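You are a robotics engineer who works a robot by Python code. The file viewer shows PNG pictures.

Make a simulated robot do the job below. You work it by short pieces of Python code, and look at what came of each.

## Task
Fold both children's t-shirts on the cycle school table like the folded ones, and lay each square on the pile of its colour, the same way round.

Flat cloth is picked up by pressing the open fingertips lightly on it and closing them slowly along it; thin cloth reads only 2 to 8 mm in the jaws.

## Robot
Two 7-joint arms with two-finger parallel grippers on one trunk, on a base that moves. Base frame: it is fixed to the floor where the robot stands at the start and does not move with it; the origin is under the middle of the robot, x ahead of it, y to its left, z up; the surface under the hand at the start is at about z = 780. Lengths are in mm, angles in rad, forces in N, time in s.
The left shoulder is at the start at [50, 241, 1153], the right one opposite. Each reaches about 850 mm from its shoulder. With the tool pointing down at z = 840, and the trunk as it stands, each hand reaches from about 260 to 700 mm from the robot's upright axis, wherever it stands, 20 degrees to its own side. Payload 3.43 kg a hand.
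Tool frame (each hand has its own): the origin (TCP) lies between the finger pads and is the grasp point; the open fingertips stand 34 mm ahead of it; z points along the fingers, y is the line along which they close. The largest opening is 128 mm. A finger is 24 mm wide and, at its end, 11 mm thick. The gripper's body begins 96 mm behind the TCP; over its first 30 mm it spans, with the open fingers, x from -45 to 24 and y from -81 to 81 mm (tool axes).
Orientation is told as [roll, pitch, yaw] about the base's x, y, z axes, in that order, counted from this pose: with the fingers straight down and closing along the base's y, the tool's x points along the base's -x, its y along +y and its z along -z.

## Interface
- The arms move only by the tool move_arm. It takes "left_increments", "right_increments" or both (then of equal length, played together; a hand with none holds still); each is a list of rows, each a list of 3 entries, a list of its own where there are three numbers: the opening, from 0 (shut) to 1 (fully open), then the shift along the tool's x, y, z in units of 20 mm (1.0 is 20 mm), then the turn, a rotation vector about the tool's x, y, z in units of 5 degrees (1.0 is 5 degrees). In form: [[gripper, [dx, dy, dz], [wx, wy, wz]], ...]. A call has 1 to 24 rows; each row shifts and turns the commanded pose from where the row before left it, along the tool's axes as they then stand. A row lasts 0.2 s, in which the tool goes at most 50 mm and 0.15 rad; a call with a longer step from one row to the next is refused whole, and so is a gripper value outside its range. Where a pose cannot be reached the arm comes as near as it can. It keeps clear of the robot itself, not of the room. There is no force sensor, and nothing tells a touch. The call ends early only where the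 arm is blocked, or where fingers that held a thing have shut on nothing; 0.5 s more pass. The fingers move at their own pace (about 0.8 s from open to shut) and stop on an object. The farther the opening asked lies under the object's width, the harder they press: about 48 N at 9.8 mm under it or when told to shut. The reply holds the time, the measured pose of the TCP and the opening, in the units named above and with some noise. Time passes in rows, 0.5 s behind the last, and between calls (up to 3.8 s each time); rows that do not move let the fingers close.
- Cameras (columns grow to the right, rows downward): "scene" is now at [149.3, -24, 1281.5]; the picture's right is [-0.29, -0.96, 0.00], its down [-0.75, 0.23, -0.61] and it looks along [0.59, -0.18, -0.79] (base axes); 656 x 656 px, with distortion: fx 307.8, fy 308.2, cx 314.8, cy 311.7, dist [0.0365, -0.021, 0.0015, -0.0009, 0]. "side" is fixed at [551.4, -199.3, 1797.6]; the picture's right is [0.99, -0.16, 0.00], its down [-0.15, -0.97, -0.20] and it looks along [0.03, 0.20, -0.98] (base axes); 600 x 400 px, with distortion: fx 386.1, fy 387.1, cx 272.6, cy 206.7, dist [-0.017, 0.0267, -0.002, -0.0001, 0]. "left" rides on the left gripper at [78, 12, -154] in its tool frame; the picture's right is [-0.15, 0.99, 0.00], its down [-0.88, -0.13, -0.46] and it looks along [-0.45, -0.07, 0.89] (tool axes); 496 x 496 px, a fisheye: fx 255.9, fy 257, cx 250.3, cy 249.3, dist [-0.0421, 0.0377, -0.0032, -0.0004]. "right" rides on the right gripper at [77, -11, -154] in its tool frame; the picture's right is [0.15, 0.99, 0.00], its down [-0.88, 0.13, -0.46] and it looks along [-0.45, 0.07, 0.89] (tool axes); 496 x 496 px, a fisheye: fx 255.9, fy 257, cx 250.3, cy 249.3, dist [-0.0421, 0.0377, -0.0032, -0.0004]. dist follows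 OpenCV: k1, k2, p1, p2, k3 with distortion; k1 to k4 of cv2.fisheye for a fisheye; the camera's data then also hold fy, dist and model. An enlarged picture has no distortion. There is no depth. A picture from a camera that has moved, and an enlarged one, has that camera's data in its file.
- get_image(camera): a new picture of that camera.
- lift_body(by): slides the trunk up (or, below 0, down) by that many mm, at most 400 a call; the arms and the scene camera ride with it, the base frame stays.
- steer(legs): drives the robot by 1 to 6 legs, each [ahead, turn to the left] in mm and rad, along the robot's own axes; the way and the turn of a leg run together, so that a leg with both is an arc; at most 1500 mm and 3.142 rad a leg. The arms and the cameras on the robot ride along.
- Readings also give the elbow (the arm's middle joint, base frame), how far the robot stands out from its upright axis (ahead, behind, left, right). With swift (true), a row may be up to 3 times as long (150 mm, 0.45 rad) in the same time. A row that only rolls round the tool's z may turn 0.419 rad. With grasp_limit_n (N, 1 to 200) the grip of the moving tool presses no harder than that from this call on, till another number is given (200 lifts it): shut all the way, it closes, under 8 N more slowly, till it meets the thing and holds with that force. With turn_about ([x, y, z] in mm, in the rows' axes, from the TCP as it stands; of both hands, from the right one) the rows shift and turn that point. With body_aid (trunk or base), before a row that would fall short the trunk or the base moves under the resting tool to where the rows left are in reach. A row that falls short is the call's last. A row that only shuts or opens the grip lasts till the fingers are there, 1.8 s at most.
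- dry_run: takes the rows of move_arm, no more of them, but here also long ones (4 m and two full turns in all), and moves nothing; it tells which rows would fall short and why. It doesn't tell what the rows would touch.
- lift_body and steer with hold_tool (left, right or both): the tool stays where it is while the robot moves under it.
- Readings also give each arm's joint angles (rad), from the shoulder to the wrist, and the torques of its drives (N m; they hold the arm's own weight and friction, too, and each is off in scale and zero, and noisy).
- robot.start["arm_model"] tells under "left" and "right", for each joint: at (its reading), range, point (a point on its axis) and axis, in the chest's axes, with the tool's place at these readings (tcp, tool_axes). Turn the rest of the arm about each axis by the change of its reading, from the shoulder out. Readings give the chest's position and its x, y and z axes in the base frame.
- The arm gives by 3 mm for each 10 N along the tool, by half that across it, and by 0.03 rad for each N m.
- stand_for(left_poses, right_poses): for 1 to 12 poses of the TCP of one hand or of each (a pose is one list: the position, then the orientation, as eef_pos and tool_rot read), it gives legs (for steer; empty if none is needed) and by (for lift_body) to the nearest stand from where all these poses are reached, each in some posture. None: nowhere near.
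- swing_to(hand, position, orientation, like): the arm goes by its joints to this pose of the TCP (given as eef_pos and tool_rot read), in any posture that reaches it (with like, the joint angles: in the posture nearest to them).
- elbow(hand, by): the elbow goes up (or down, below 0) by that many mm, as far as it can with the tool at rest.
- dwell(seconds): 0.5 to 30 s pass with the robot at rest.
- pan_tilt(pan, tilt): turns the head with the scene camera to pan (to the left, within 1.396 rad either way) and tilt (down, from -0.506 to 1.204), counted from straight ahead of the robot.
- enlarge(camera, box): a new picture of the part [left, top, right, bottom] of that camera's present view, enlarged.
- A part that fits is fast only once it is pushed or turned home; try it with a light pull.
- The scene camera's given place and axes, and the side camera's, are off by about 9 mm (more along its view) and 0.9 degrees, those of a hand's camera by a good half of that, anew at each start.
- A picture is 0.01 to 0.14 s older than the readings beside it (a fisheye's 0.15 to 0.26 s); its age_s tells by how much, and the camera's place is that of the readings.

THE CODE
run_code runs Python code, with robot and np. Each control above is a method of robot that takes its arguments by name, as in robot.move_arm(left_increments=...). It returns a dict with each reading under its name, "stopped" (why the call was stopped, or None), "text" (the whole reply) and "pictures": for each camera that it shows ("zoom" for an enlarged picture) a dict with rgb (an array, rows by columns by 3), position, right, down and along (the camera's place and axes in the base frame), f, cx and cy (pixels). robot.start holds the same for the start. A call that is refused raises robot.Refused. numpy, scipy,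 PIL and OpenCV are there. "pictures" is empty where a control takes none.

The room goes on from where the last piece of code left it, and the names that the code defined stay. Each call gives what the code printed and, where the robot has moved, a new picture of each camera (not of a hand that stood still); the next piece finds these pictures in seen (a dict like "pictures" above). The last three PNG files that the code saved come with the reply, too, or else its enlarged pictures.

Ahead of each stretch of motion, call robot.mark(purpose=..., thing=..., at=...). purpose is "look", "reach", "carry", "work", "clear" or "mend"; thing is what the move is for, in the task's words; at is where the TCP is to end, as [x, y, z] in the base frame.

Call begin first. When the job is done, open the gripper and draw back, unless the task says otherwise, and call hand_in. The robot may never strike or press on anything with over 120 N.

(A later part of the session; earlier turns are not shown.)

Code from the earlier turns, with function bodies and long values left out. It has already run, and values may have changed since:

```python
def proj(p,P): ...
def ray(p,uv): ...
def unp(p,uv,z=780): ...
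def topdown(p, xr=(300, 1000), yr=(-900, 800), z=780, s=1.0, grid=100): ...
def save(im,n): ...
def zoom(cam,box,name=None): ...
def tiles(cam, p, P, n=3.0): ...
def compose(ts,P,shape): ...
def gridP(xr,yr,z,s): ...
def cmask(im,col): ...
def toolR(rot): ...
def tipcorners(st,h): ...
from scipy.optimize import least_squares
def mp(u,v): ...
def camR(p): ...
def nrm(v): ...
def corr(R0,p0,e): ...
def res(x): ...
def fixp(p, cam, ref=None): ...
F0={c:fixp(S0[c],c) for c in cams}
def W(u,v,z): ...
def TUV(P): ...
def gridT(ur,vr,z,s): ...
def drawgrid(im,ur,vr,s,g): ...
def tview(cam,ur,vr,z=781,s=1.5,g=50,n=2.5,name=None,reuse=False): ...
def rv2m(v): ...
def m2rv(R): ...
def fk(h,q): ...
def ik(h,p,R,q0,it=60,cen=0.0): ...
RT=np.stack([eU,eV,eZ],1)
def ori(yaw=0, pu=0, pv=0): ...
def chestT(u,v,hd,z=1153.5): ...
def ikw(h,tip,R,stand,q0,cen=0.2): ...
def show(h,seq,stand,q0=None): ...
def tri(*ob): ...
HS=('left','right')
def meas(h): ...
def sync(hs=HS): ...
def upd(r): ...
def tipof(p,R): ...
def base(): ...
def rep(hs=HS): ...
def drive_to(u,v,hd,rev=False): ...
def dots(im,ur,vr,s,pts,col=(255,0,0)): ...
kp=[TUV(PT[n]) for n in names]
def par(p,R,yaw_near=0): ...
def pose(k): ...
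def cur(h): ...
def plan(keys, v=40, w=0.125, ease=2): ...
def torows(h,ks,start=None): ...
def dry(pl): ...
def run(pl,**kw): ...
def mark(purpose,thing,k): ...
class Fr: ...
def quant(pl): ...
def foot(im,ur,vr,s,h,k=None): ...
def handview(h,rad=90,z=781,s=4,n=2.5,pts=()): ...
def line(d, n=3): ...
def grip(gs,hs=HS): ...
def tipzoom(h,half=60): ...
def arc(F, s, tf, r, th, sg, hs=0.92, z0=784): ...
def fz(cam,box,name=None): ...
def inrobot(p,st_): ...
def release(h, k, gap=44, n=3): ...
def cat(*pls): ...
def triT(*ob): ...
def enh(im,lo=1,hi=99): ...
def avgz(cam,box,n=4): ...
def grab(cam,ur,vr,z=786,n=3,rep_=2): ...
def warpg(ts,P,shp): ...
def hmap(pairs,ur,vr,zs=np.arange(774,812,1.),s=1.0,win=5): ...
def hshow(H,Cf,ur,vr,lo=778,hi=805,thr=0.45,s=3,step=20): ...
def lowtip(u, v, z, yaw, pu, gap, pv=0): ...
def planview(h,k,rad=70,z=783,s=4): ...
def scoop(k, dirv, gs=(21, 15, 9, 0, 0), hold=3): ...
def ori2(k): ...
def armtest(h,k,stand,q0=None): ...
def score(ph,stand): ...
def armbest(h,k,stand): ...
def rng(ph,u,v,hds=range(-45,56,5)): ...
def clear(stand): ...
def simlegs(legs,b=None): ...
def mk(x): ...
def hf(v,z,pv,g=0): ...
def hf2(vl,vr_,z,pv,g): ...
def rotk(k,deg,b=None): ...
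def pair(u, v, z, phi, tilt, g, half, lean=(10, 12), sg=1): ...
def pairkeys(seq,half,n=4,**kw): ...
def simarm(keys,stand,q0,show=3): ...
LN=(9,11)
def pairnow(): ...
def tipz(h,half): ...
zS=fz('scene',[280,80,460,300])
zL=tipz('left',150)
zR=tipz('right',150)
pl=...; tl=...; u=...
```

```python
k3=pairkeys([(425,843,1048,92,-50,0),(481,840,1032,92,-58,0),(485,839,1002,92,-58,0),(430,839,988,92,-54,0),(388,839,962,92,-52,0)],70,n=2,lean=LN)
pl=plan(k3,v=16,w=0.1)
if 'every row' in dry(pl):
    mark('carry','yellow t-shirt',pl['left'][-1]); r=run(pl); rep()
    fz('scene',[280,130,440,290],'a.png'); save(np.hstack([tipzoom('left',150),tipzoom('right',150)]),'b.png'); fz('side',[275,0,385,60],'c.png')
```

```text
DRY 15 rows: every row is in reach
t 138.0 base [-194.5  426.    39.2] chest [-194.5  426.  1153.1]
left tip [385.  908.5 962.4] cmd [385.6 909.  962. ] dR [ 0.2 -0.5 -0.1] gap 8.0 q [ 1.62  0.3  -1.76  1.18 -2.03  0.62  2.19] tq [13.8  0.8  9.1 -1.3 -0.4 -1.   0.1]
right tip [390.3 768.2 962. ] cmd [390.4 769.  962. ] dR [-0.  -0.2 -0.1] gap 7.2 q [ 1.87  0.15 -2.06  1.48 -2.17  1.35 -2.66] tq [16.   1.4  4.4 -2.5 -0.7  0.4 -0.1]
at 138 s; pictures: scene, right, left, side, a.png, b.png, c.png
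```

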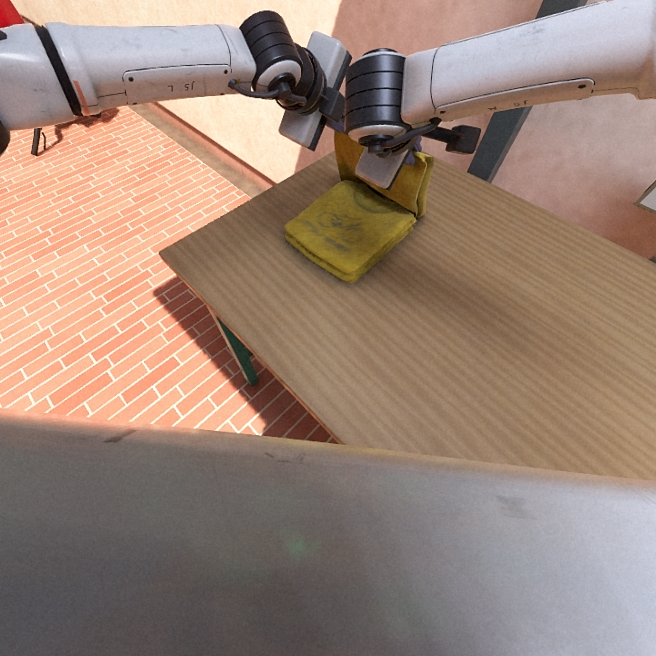

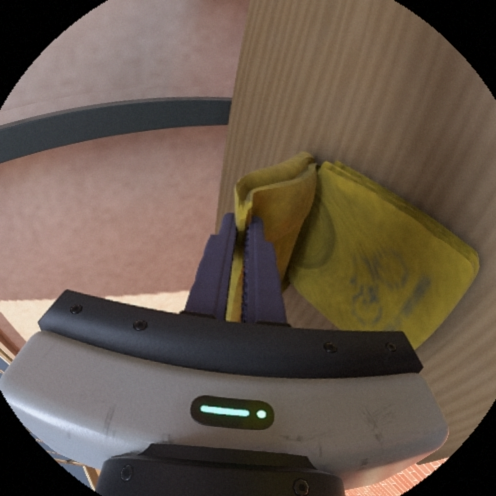

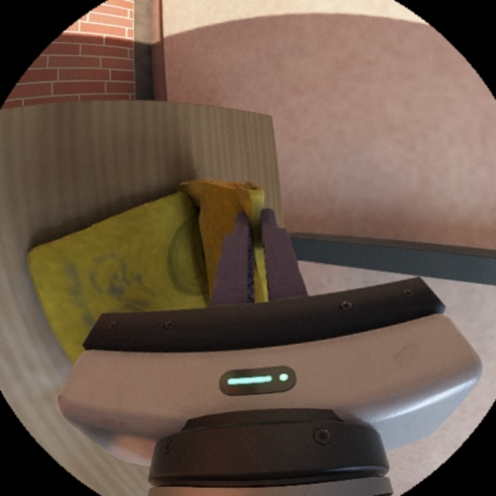

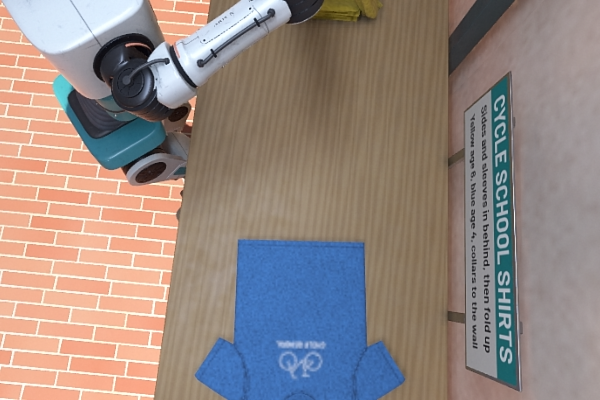

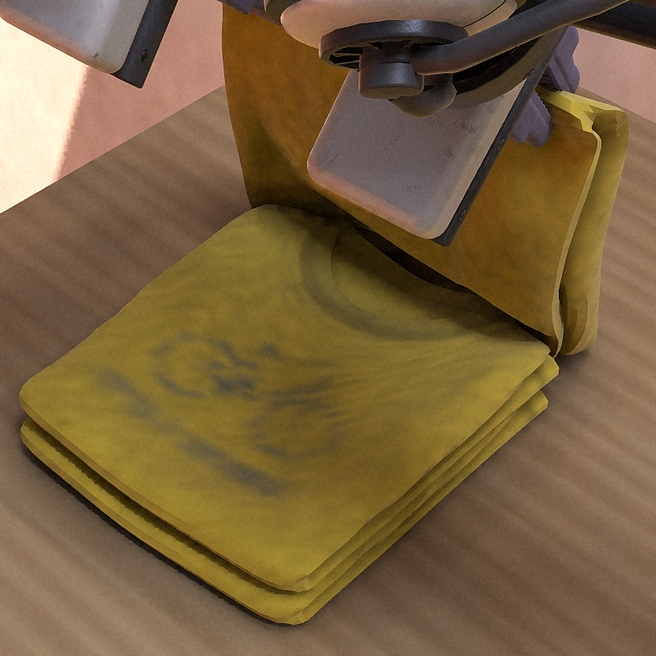

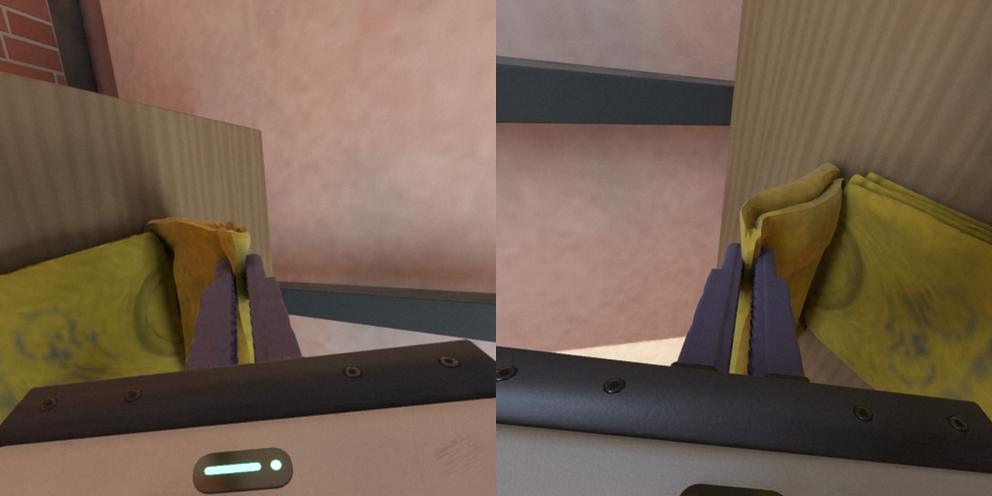

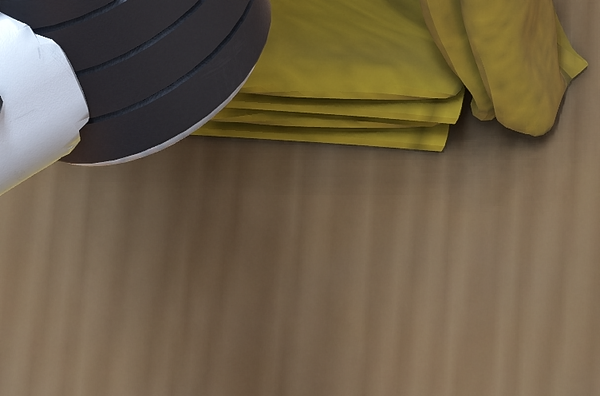

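```python
k3=pairkeys([(388,839,962,92,-52,0),(330,838,935,92.5,-50,0),(280,836.5,880,92.5,-47,0),(258,835.5,842,92.5,-45,0),(254,835.5,832,92.5,-45,0)],70,n=2,lean=LN)
pl=plan(k3,v=18,w=0.1)
if 'every row' in dry(pl):
    mark('carry','yellow t-shirt',pl['left'][-1]); r=run(pl); rep()
    fz('scene',[270,150,440,310],'a.png'); save(np.hstack([tipzoom('left',150),tipzoom('right',150)]),'b.png'); fz('side',[265,0,385,70],'c.png')
```

```text
DRY 13 rows: every row is in reach
t 141.2 base [-194.5  426.    39.2] chest [-194.9  425.5 1153.3]
left tip [252.  904.7 834.8] cmd [250.9 905.4 832. ] dR [ 0.2 -0.6 -0.2] gap 8.0 q [ 1.48  0.61 -1.87  1.63 -2.42  0.67  2.51] tq [ 9.5  1.4  7.  -0.  -0.  -0.   0.1]
right tip [257.6 765.2 833.9] cmd [257.1 765.6 832. ] dR [ 0.1 -0.6  0.2] gap 7.4 q [ 1.66 -0.04 -2.11  1.57 -2.22  1.43 -2.33] tq [11.8 -0.8  4.  -1.2 -0.1 -0.1 -0. ]
at 143 s; pictures: scene, right, left, side, a.png, b.png, c.png
```

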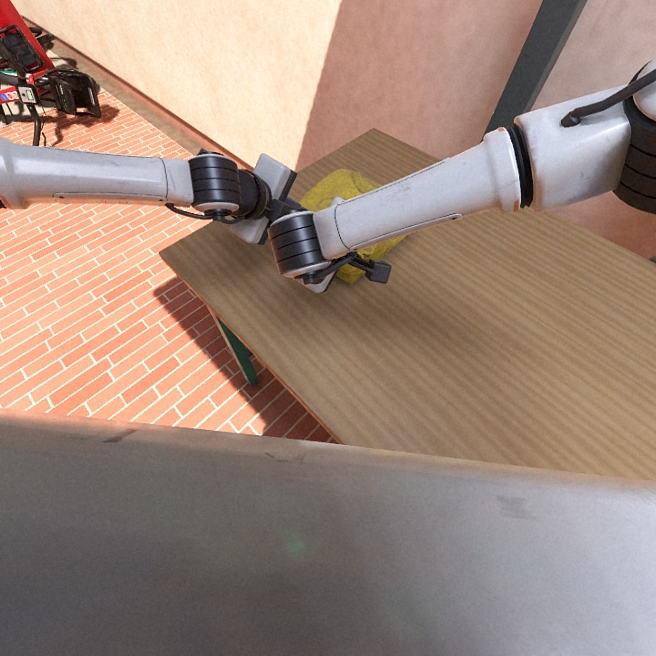

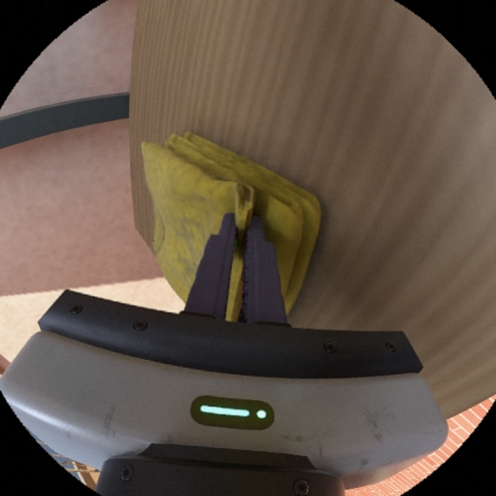

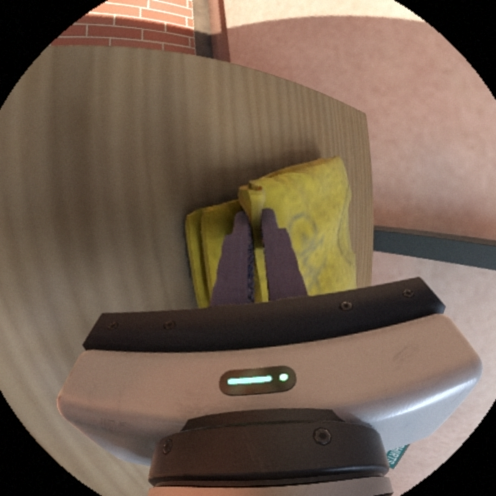

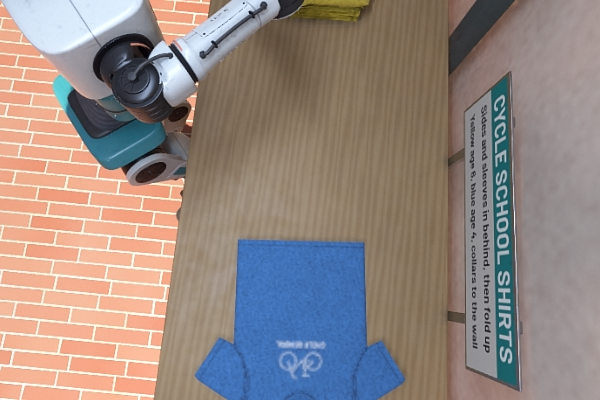

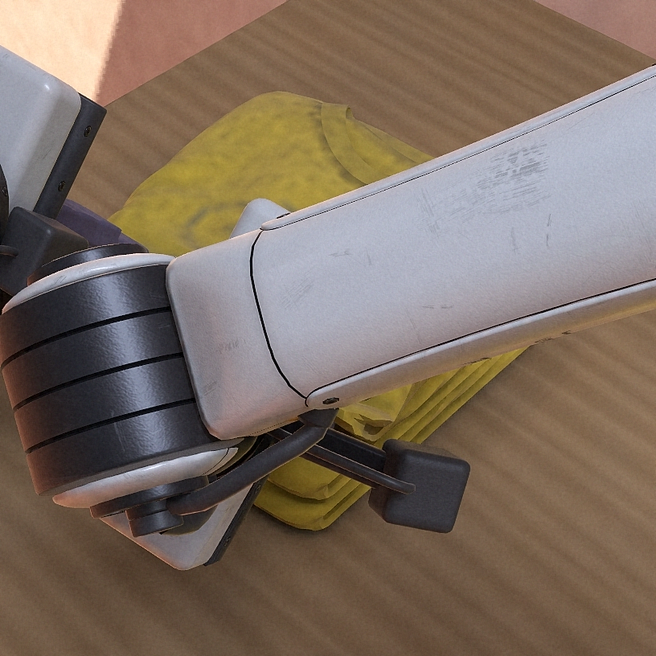

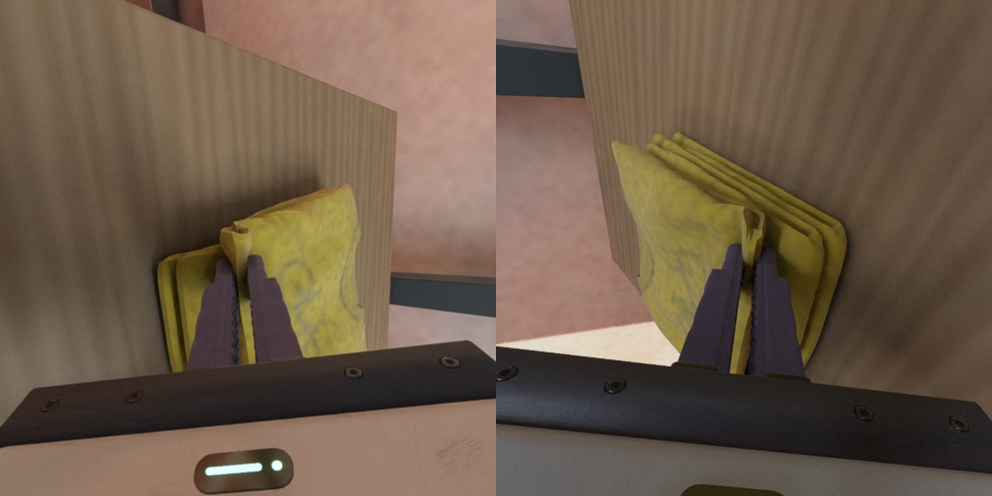

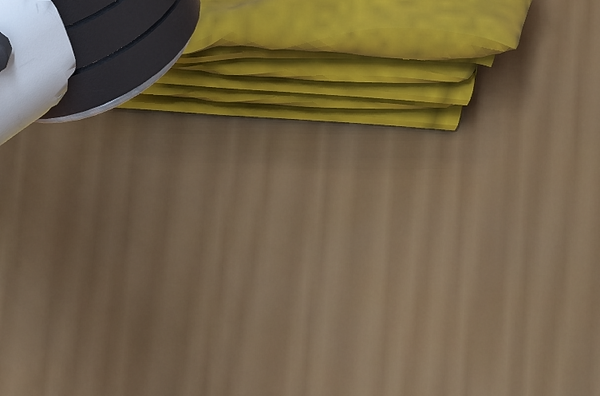

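```python
zS=fz('scene',[270,150,440,310]); zL=tipz('left',150); zR=tipz('right',150); zD=fz('side',[265,0,385,70])
print('shoulder R',triT((zR,(116,142)),(zD,(518,48))))
print('hem R',triT((zR,(150,146)),(zD,(492,66))))
print('pile top R far',triT((zR,(160,136)),(zD,(468,104))))
print('pile bottom R far',triT((zR,(180,133)),(zD,(457,129))))
print('collar L',triT((zL,(361,305)),(zS,(346,105))))
print('shoulder L',triT((zL,(349,185)),(zS,(272,92))))
u1=(180,520); v1=(700,990)
a=tview('left',u1,v1,z=830,s=2,n=2.5); b=tview('right',u1,v1,z=830,s=2,n=2.5); save(np.hstack([a,b]),'a.png')
```

```text
shoulder R (array([459., 749., 838.]), [np.float64(3.2), np.float64(3.2)])
hem R (array([451., 754., 811.]), [np.float64(0.2), np.float64(0.2)])
pile top R far (array([440., 739., 802.]), [np.float64(3.4), np.float64(3.4)])
pile bottom R far (array([439., 738., 782.]), [np.float64(2.8), np.float64(2.8)])
collar L (array([366., 855., 884.]), [np.float64(12.5), np.float64(12.5)])
shoulder L (array([430., 959., 829.]), [np.float64(0.3), np.float64(0.3)])
at 150 s; pictures: a.png
```

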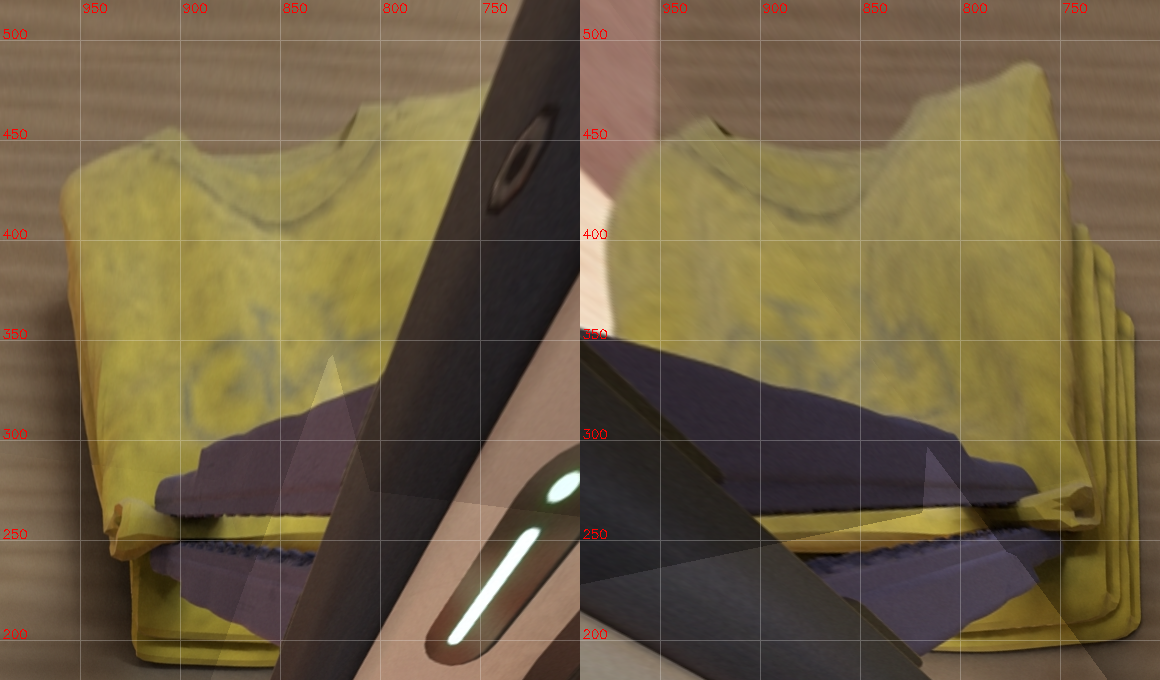

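```python
a=pair(249,835.5,837,91.5,-45,0,70,lean=LN); b=pair(243,835.5,836,90.5,-45,0,70,lean=LN)
p1={h:np.array([a[h],b[h]]) for h in HS}
p2={}
for h in HS:
    k=b[h].copy(); k[6]=8; R=ori2(k); y=RT.T@R[:,1]; y*=np.sign(y[2])
    p2[h]=np.array([np.r_[k[:3]+y*(g-8)/2,k[3:6],g] for g in(18,28,38)])
pl=cat(p1,p2); mark('clear','yellow t-shirt',pl['left'][-1]); r=run(pl); rep()
pn=pairnow(); 
k3=pairkeys([(*pn[:3],90.5,-45,38),(pn[0]-32,pn[1],pn[2]+5,90.5,-45,38),(pn[0]-70,pn[1]-4,pn[2]+30,90,-40,38),(130,790,930,72,-20,38)],70,n=2,lean=LN)
pl=quant(plan(k3,v=22,w=0.11))
if 'every row' in dry(pl):
    r=run(pl); rep()
    save(tview('scene',(170,500),(690,1000),z=828,s=2,n=3),'a.png'); fz('scene',[270,150,440,310],'b.png')
```

```text
t 151.2 base [-194.5  426.    39.2] chest [-194.6  426.1 1153.1]
left tip [252.5 905.6 846.8] cmd [253.  905.6 846.6] dR [-0.  -0.4 -0. ] gap 38.4 q [ 1.52  0.63 -1.87  1.64 -2.34  0.65  2.43] tq [11.3  0.   9.7  0.4 -0.6 -0.7  0. ]
right tip [253.9 765.1 846.3] cmd [254.2 765.6 846.6] dR [-0.1 -0.1 -0.2] gap 38.0 q [ 1.68 -0.06 -2.08  1.55 -2.17  1.47 -2.33] tq [14.6  0.8  5.  -1.7 -0.5  0.6  0. ]
DRY 11 rows: every row is in reach
t 154.0 base [-194.5  426.    39.2] chest [-194.5  426.1 1152.8]
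left tip [152.  856.5 929.7] cmd [151.6 856.6 930. ] dR [0.1 0.1 0. ] gap 38.4 q [ 1.87  0.67 -1.87  1.79 -1.57  1.09  1.73] tq [11.2  0.1 10.1 -1.2 -0.2 -0.5  0.1]
right tip [108.6 722.9 930.3] cmd [108.4 723.4 930. ] dR [-0.2  0.1  0.1] gap 38.0 q [ 1.76 -0.03 -1.66  1.7  -1.71  1.69 -2.04] tq [12.6  0.9  5.  -1.5 -0.4  0.2 -0.1]
at 154 s; pictures: scene, right, left, side, a.png, b.png
```

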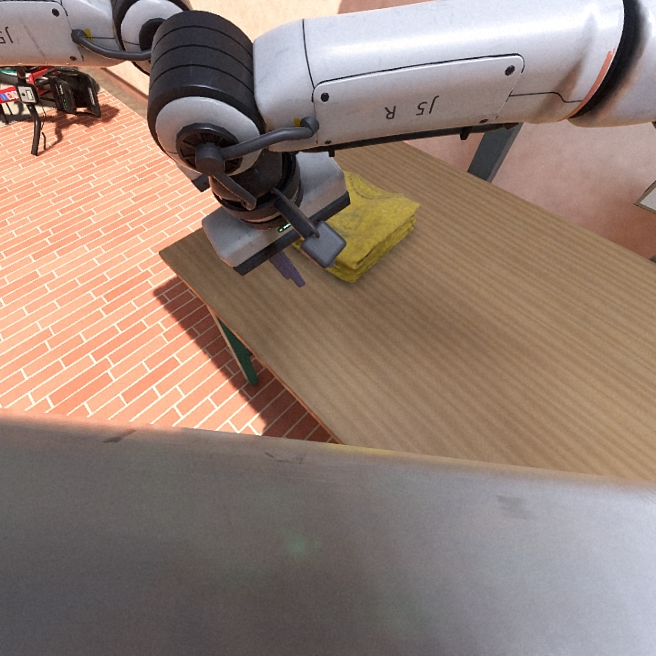

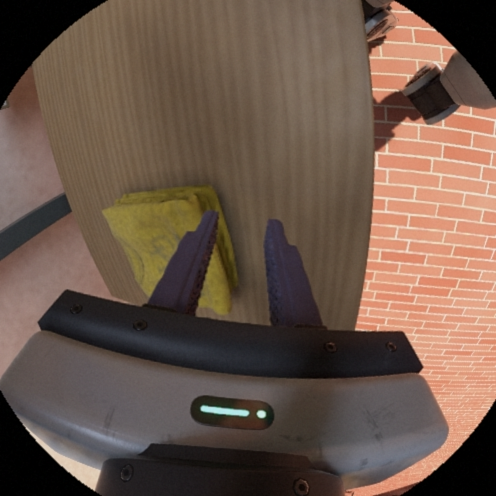

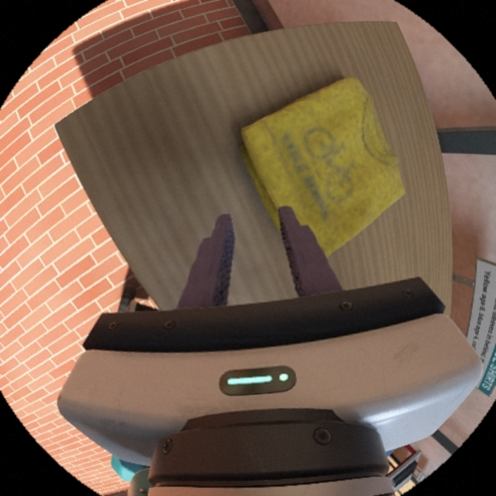

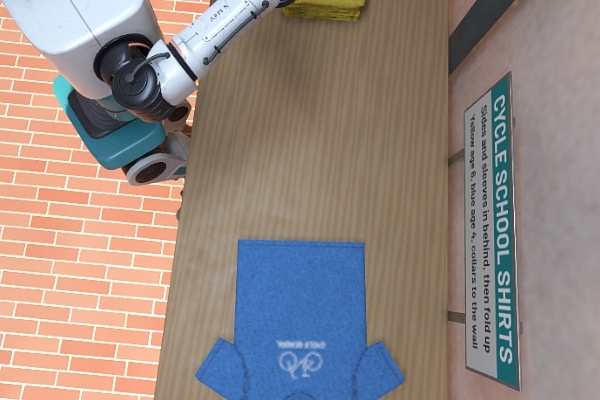

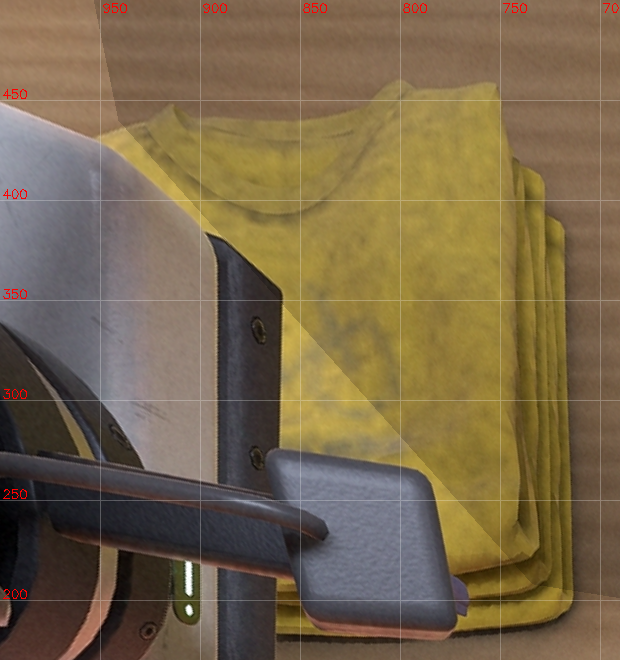

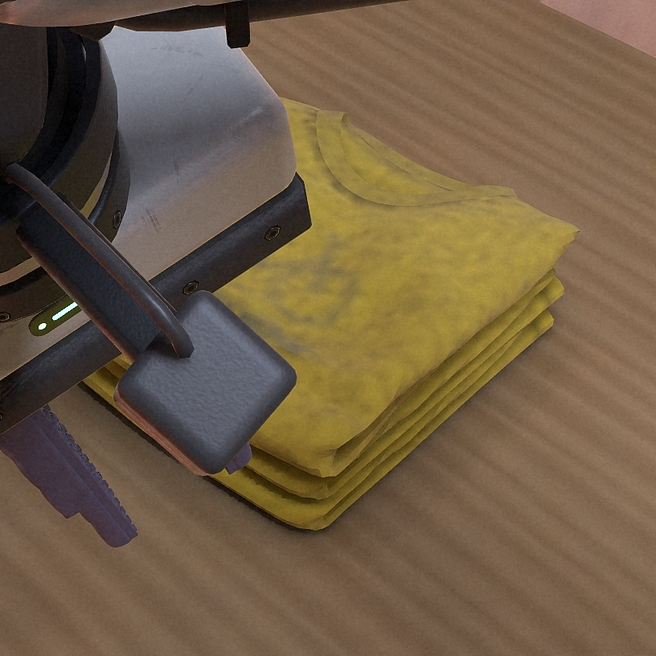

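```python
u1=(170,500); v1=(690,1000)
pile_y=[(213,760),(222,738),(300,739),(440,748),(444,775),(455,790),(440,840),(450,896),(430,942),(300,933),(225,928),(211,900),(209,830)]
a=tview('left',u1,v1,z=832,s=2,n=2.5); dots(a,u1,v1,2,pile_y)
H,Cf=hmap([grab('left',u1,v1,z=830),grab('scene',u1,v1,z=830,n=4)],u1,v1,zs=np.arange(800,870,1.5)); b=hshow(H,Cf,u1,v1,lo=805,hi=860,s=2,step=30)
save(np.hstack([a,b]),'a.png'); fz('left',[225,60,425,270],'b.png');
```

```text
at 154 s; pictures: a.png, b.png
```

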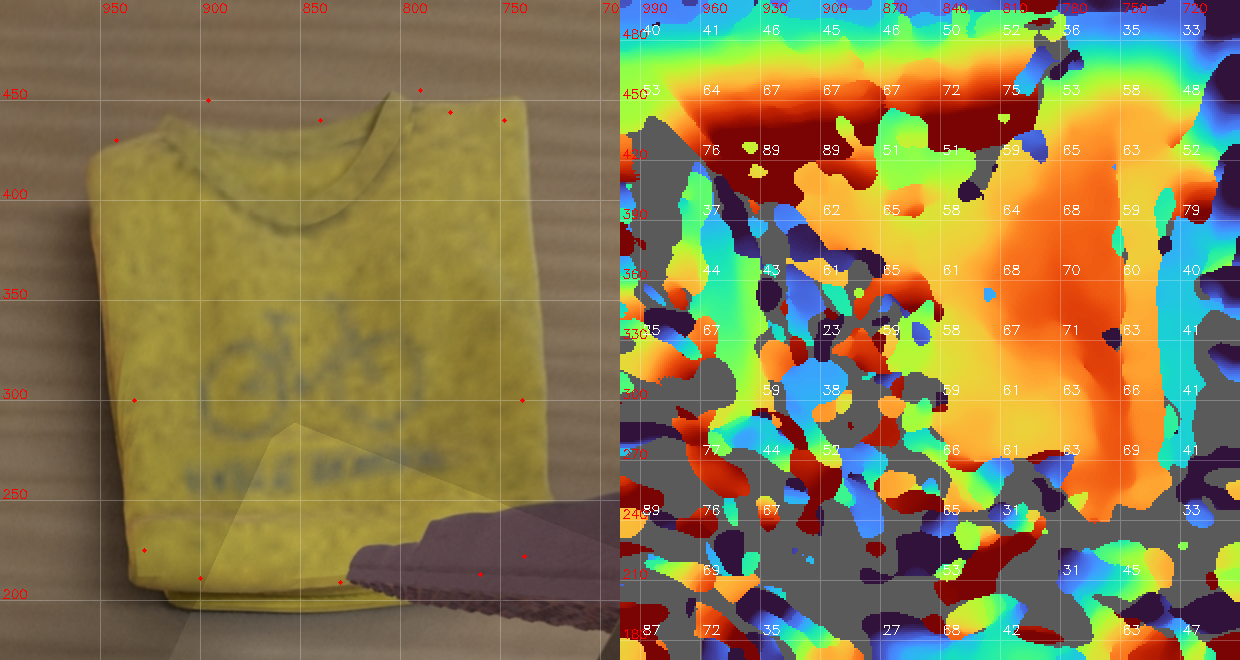

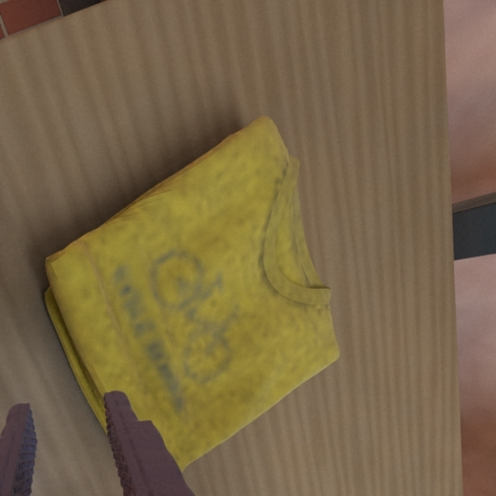

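```python
FB0=Fr((323,72),(353,-375)); print(FB0.ang,FB0.L)
def marg(h,k,stand):
    m,q=armbest(h,np.array(k,float),stand)
    if m<0: return m
    return min(q[1]+0.28,2.43-q[3],(q[3]-0.4)*0.5,2.92-abs(q[6]),2.8-abs(q[4]),1.97-abs(q[5]))
def phm(ph,stand): return min(marg(h,k,stand) for h,k in ph.items())
def bluephases(Uc,Vh):
    F=Fr((Uc,Vh),(Uc,Vh-448)); P={}
    P['F1']={'left':(*FB0(20,95),780,93.8,0,0),'right':(*FB0(408,95),780,-86.2,0,0)}
    P['F2']={'left':(Uc+290,Vh-20,1140,90,50,0),'right':(Uc+290,Vh-408,1140,-90,50,0)}
    P['F3']={'left':(*F(20,-72),800,90,12,0),'right':(*F(408,-72),800,-90,12,0)}
    P['G1']={'left':(*F(20,155),780,90,-4,0),'right':(*F(335,250),780,-90,0,0)}
    P['G2']={'left':(*F(20,35),796,90,30,0),'right':(*F(335,-45),801,-90,15,-8)}
    mk_=lambda p:{h:p[h][:6] for h in HS}
    P['H1']=mk_(pair(Uc,Vh-13,780,0,6,0,64,lean=(2,4),sg=-1))
    P['H2']=mk_(pair(Uc,Vh-240,945,0,-5,0,64,lean=(2,4),sg=-1))
    P['H3']=mk_(pair(Uc,Vh-405,808,0,-20,0,64,lean=(2,4),sg=-1))
    P['C1']=mk_(pair(Uc,Vh-240,786,0,8,0,64,lean=(8,11),sg=-1))
    P['C3']=mk_(pair(385,-579,985,-90,-50,0,64,lean=(8,11),sg=-1))
    P['C4']=mk_(pair(172,-579,832,-90,-40,0,64,lean=(8,11),sg=-1))
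    return P
for Uc,Vh,Ub,Vb in((195,25,-195,-200),(185,10,-200,-230),(195,0,-190,-230)):
    P=bluephases(Uc,Vh); print((Uc,Vh,Ub,Vb))
    for n_ in P:
        hds=(-10,-5,0,5,10) if n_[0] in'FG' else range(-45,46,5)
        print('  ',n_,[hd for hd in hds if phm(P[n_],(Ub,Vb,hd))>0])
```

```text
3.839596337953472 448.00558032238837
(195, 25, -195, -200)
   F1 [5]
   F2 [-10, -5, 0, 5, 10]
   F3 []
   G1 [5, 10]
   G2 [-5, 0, 5, 10]
   H1 [20, 25, 30, 35, 40, 45]
   H2 [-20, -15, -10, -5, 0, 5, 10, 15, 20]
   H3 [-40, -35, -30, -25]
   C1 [-15, -10, -5, 0, 5, 10, 15, 20, 25, 30, 35]
   C3 [-45, -40, -35, -30, -25]
   C4 [-45, -40, -35]
(185, 10, -200, -230)
   F1 [5]
   F2 [-10, -5, 0, 5, 10]
   F3 []
   G1 [5, 10]
   G2 [0, 5, 10]
   H1 [20, 25, 30, 35, 40, 45]
   H2 [-20, -15, -10, -5, 0, 5, 10, 15, 20, 25]
   H3 [-40, -35, -30, -25, -20]
   C1 [-15, -10, -5, 0, 5, 10, 15, 20, 25, 30, 35]
   C3 [-45, -40, -35, -30, -25]
   C4 [-45, -40, -35, -30]
(195, 0, -190, -230)
   F1 [5]
   F2 [-10, -5, 0, 5, 10]
   F3 []
   G1 [5, 10]
   G2 [0, 5, 10]
   H1 [20, 25, 30, 35, 40, 45]
   H2 [-20, -15, -10, -5, 0, 5, 10, 15, 20]
   H3 [-40, -35, -30, -25, -20]
   C1 [-15, -10, -5, 0, 5, 10, 15, 20, 25, 30, 35]
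   C3 [-45, -40, -35, -30, -25]
   C4 [-45, -40, -35, -30]
at 154 s; pictures: none, as the robot has not moved
```

```python
b0=base()
def mk(x): return [[-190,float(np.radians(88-b0[2]))],[float(x[0]),0],[float(x[1]),float(np.radians(-84))]]
s=least_squares(lambda x:simlegs(mk(x))[0][:2]-[-188,-230],[-600,100]); legs=mk(s.x); print(legs)
b=b0
for l in legs: b,c=simlegs([l],b); print(b.round(1),round(c))
mark('reach','blue t-shirt',(*FB0(408,95),780,-86,0,0,36))
r=upd(robot.steer(legs=legs)); sync(); YN={'left':215,'right':35}; rep()
```

```text
[[-190, 0.8513263417118436], [-604.6488525028216, 0], [172.6763725310369, -1.4660765716752369]]
[-276.4  260.9   88. ] 56
[-297.5 -343.4   88. ] 90
[-188. -230.    4.] 109
t 163.4 base [-198.4 -245.5    4.6] chest [-198.3 -247.8 1152.7]
left tip [330.6 -89.4 929.7] cmd [330.6 -89.4 929.7] dR [0. 0. 0.] gap 38.4 q [ 1.87  0.67 -1.87  1.79 -1.57  1.09  1.74] tq [11.2 -0.9  9.8 -1.1 -0.3 -0.5  0.1]
right tip [ 219.6 -175.   930.1] cmd [ 219.6 -175.   930.1] dR [0. 0. 0.] gap 38.0 q [ 1.76 -0.04 -1.66  1.7  -1.71  1.7  -2.03] tq [13.2  0.1  5.1 -0.9 -0.2  0.4 -0. ]
at 163 s; pictures: scene, right, left, side
```

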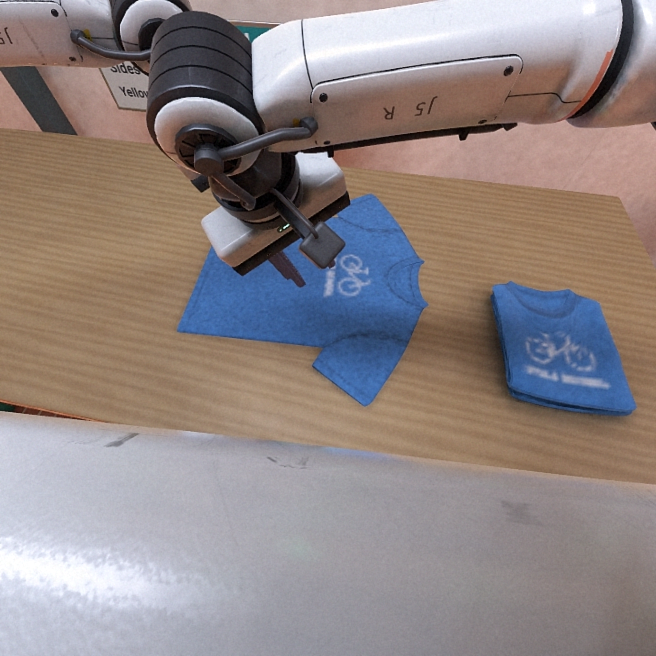

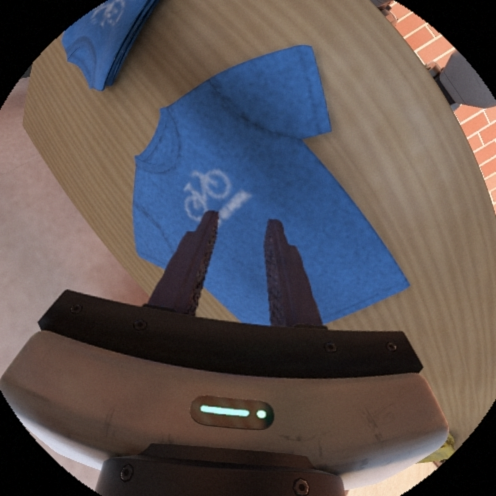

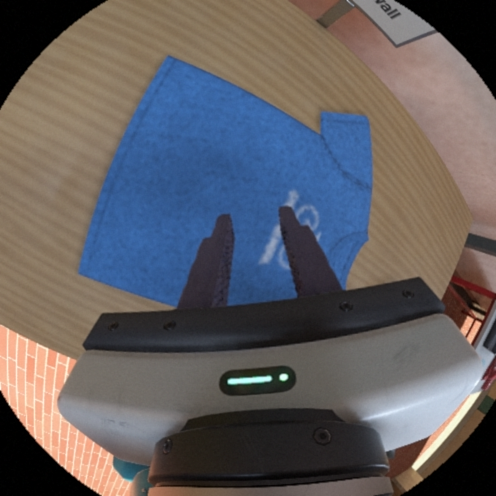

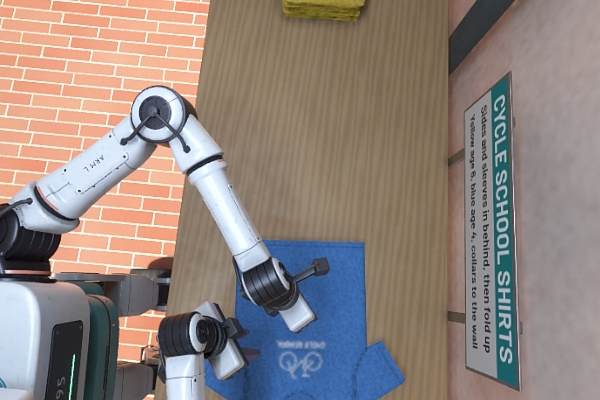

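```python
stand=(-198.3,-247.8,4.6)
P=bluephases(180,5)
for n_ in('F1','F2','F3','G1','G2'): print(n_,[(round(marg(h,k,stand),2),armbest(h,np.array(k,float),stand)[1].round(2).tolist()) for h,k in P[n_].items()])
u1=(100,400); v1=(-720,-440)
a=tview('scene',u1,v1,z=808,s=2.2,n=3); b=tview('scene',u1,v1,z=781,s=2.2,reuse=True); save(np.hstack([a,b]),'a.png')
u1=(270,640); v1=(-420,120)
im=tview('left',u1,v1,z=783,s=2,n=2.5); foot(im,u1,v1,2,'left',(*FB0(20,95),780,93.8,0,0,38)); foot(im,u1,v1,2,'right',(*FB0(408,95),780,-86.2,0,0,38)); save(dots(im,u1,v1,2,kp),'b.png')
```

```text
F1 [(np.float64(0.07), [1.43, 0.28, -1.68, 0.53, -1.51, 1.38, -1.34]), (np.float64(0.02), [1.42, 0.04, -1.67, 0.45, -1.54, 1.39, -1.14])]
F2 [(np.float64(0.58), [1.97, 0.67, -1.63, 1.57, -1.92, 1.18, -0.66]), (np.float64(0.65), [2.05, 0.72, -1.69, 1.7, -1.97, 1.3, -0.44])]
F3 [(np.float64(-0.01), [1.43, 1.06, -1.83, 2.48, -2.13, 1.36, -0.15]), (np.float64(-0.13), [1.36, 0.88, -1.79, 2.49, -2.15, 1.5, 0.19])]
G1 [(np.float64(0.38), [1.47, 0.46, -1.74, 1.16, -1.53, 1.39, -0.95]), (np.float64(0.14), [1.43, 0.14, -1.69, 0.67, -1.55, 1.38, -0.95])]
G2 [(np.float64(0.1), [1.41, 0.99, -1.9, 2.33, -2.51, 1.22, -0.07]), (np.float64(0.14), [1.63, 0.37, -1.99, 2.29, -1.97, 1.48, 0.5])]
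at 163 s; pictures: a.png, b.png
```

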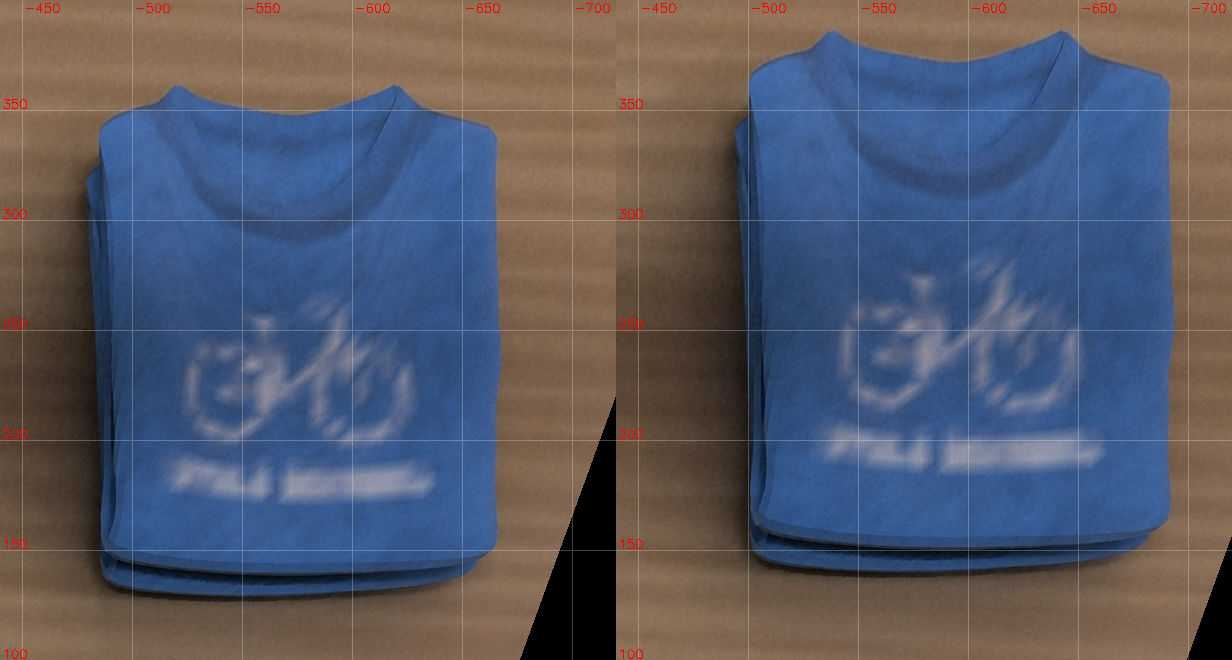

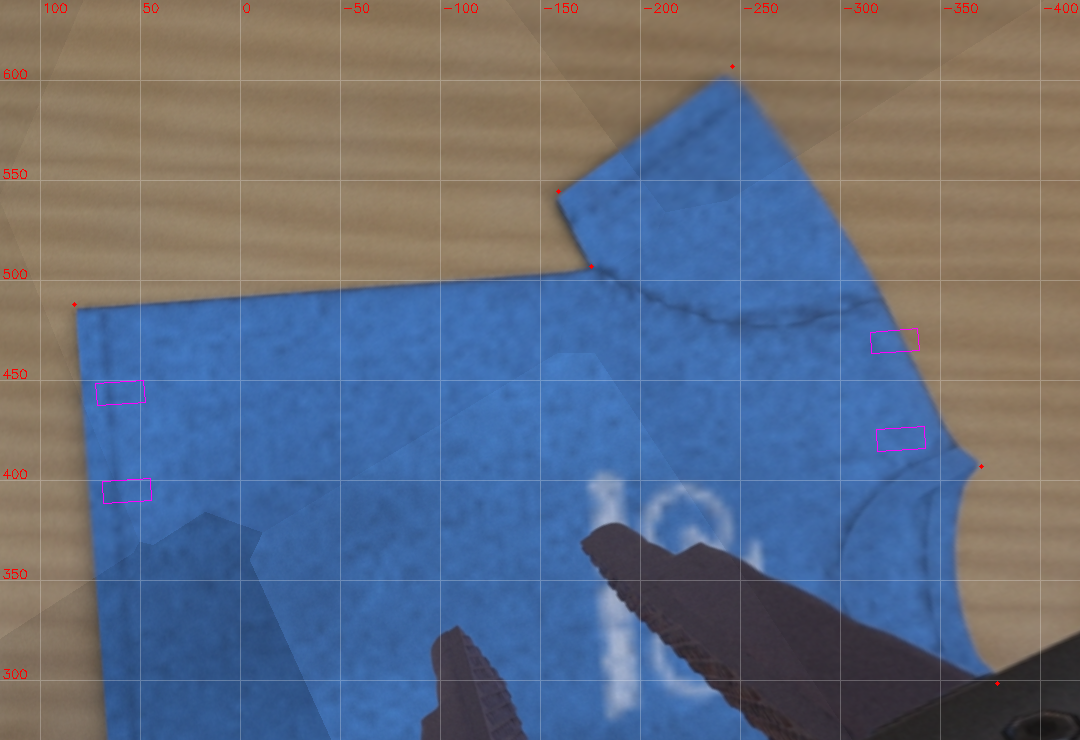

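```python
yl=90+FB0.ang; yr_=-90+FB0.ang; SL,SR=20,402
gl=FB0(SL,93); gr=FB0(SR,93)
pl=quant(plan({'left':[(gl[0]-15,gl[1]-15,850,yl+14,0,0,38),(*gl,797,yl,0,0,38),(*gl,778.7,yl,0,0,38)],'right':[(gr[0]-35,gr[1]+15,850,yr_+14,0,0,38),(*gr,797,yr_,0,0,38),(*gr,778.7,yr_,0,0,38)]},v=36,w=0.135,ease=3))
print(pl['right'].round(0)[-6:])
if 'every row' in dry(pl):
    mark('reach','blue t-shirt',pl['left'][-1]); r=run(pl); YN={'left':90,'right':-90}; rep()
    save(np.hstack([handview('left',70,783),handview('right',70,783)]),'a.png')
```

```text
[[ 395. -301.  858.  -66.    0.   -0.   38.]
 [ 411. -310.  847.  -74.    0.    0.   38.]
 [ 430. -318.  827.  -81.    0.    0.   38.]
 [ 442. -322.  805.  -86.    0.    0.   38.]
 [ 443. -323.  787.  -86.    0.    0.   38.]
 [ 443. -323.  779.  -86.    0.    0.   38.]]
DRY 21 rows: every row is in reach
t 168.3 base [-198.3 -245.5    4.6] chest [-199.7 -248.1 1153. ]
left tip [416.7  57.9 782.2] cmd [417.1  58.3 778.7] dR [ 0.1 -0.1 -0. ] gap 38.4 q [ 1.46  0.29 -1.78  0.56 -1.42  1.35 -1.32] tq [11.5  0.2  3.2 -0.9  0.  -0.6  0. ]
right tip [ 442.2 -322.9  781.7] cmd [ 442.7 -322.9  778.7] dR [ 0.2 -0.1  0.4] gap 38.0 q [ 1.4   0.04 -1.59  0.47 -1.62  1.4  -1.13] tq [14.8 -0.2  1.6 -0.2  0.2 -0.1  0. ]
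at 168 s; pictures: scene, right, left, side, a.png
```

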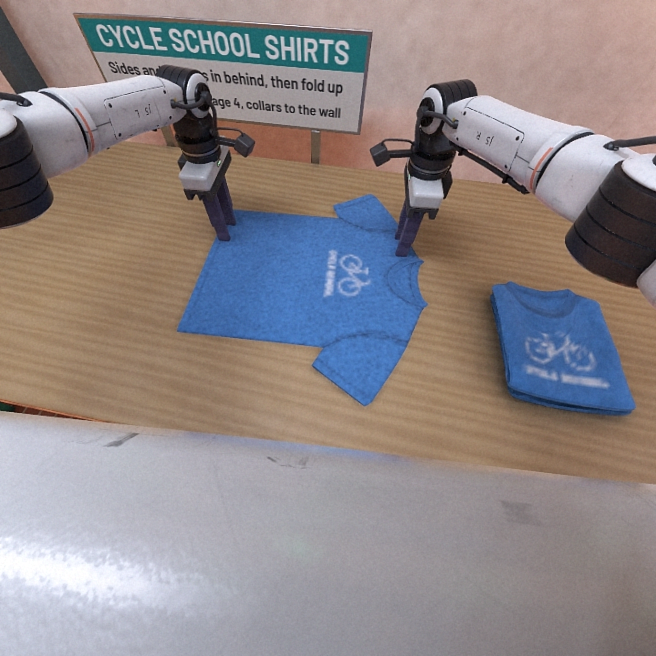

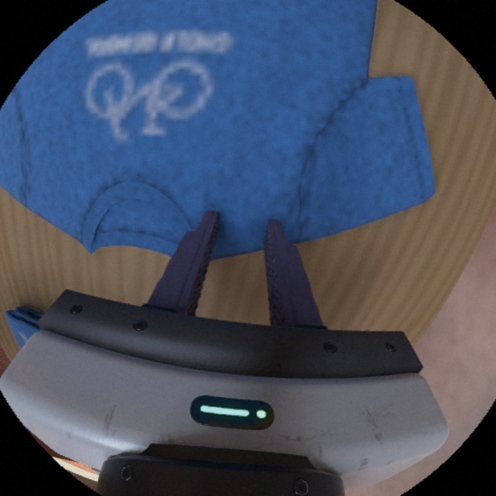

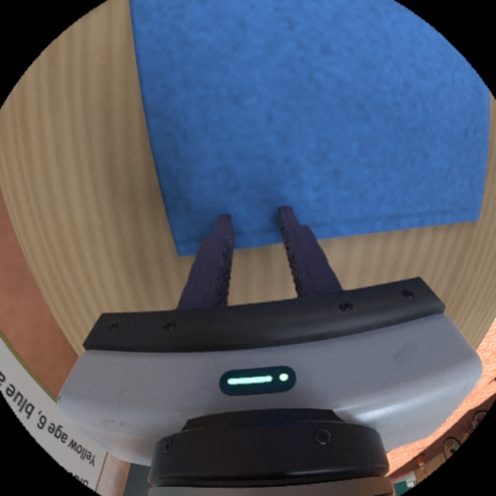

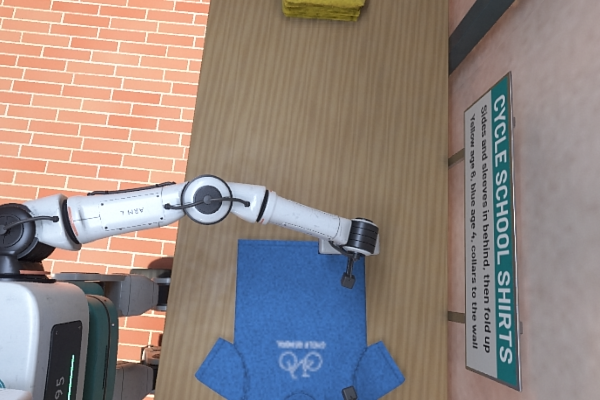

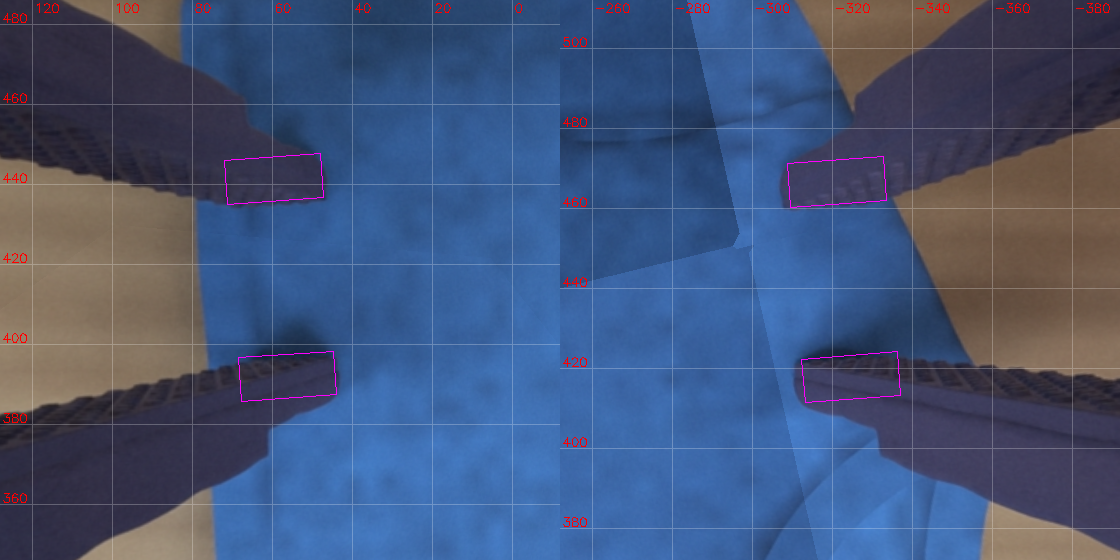

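```python
pl=grip([33,28,23,18,13,7,0,0])
for h in HS: pl[h][:,2]+=np.array([-0.2,0,-0.2,0,0.2,0.4,0.6,0.6])
mark('reach','blue t-shirt',pl['left'][-1]); r=run(pl)
if r.get('stopped'):
    sync(); run(grip([0]))
rep()
save(np.hstack([tipzoom('left',70),tipzoom('right',70)]),'a.png'); fz('side',[300,225,390,285],'b.png');
```

```text
t 181.2 base [-198.3 -245.5    4.6] chest [-199.3 -248.  1152.9]
left tip [417.7  58.2 782.5] cmd [417.1  58.3 779.3] dR [ 0.1 -0.1 -0.2] gap 3.6 q [ 1.46  0.29 -1.78  0.55 -1.42  1.35 -1.33] tq [11.3  1.2  3.2 -0.8 -0.1  0.2  0.1]
right tip [ 442.9 -322.   781.8] cmd [ 442.7 -322.9  779.3] dR [ 0.2 -0.1 -0.3] gap 3.4 q [ 1.4   0.04 -1.59  0.46 -1.62  1.41 -1.12] tq [14.6 -0.9  1.4 -0.1  0.1 -0.   0. ]
at 182 s; pictures: scene, right, left, side, a.png, b.png
```

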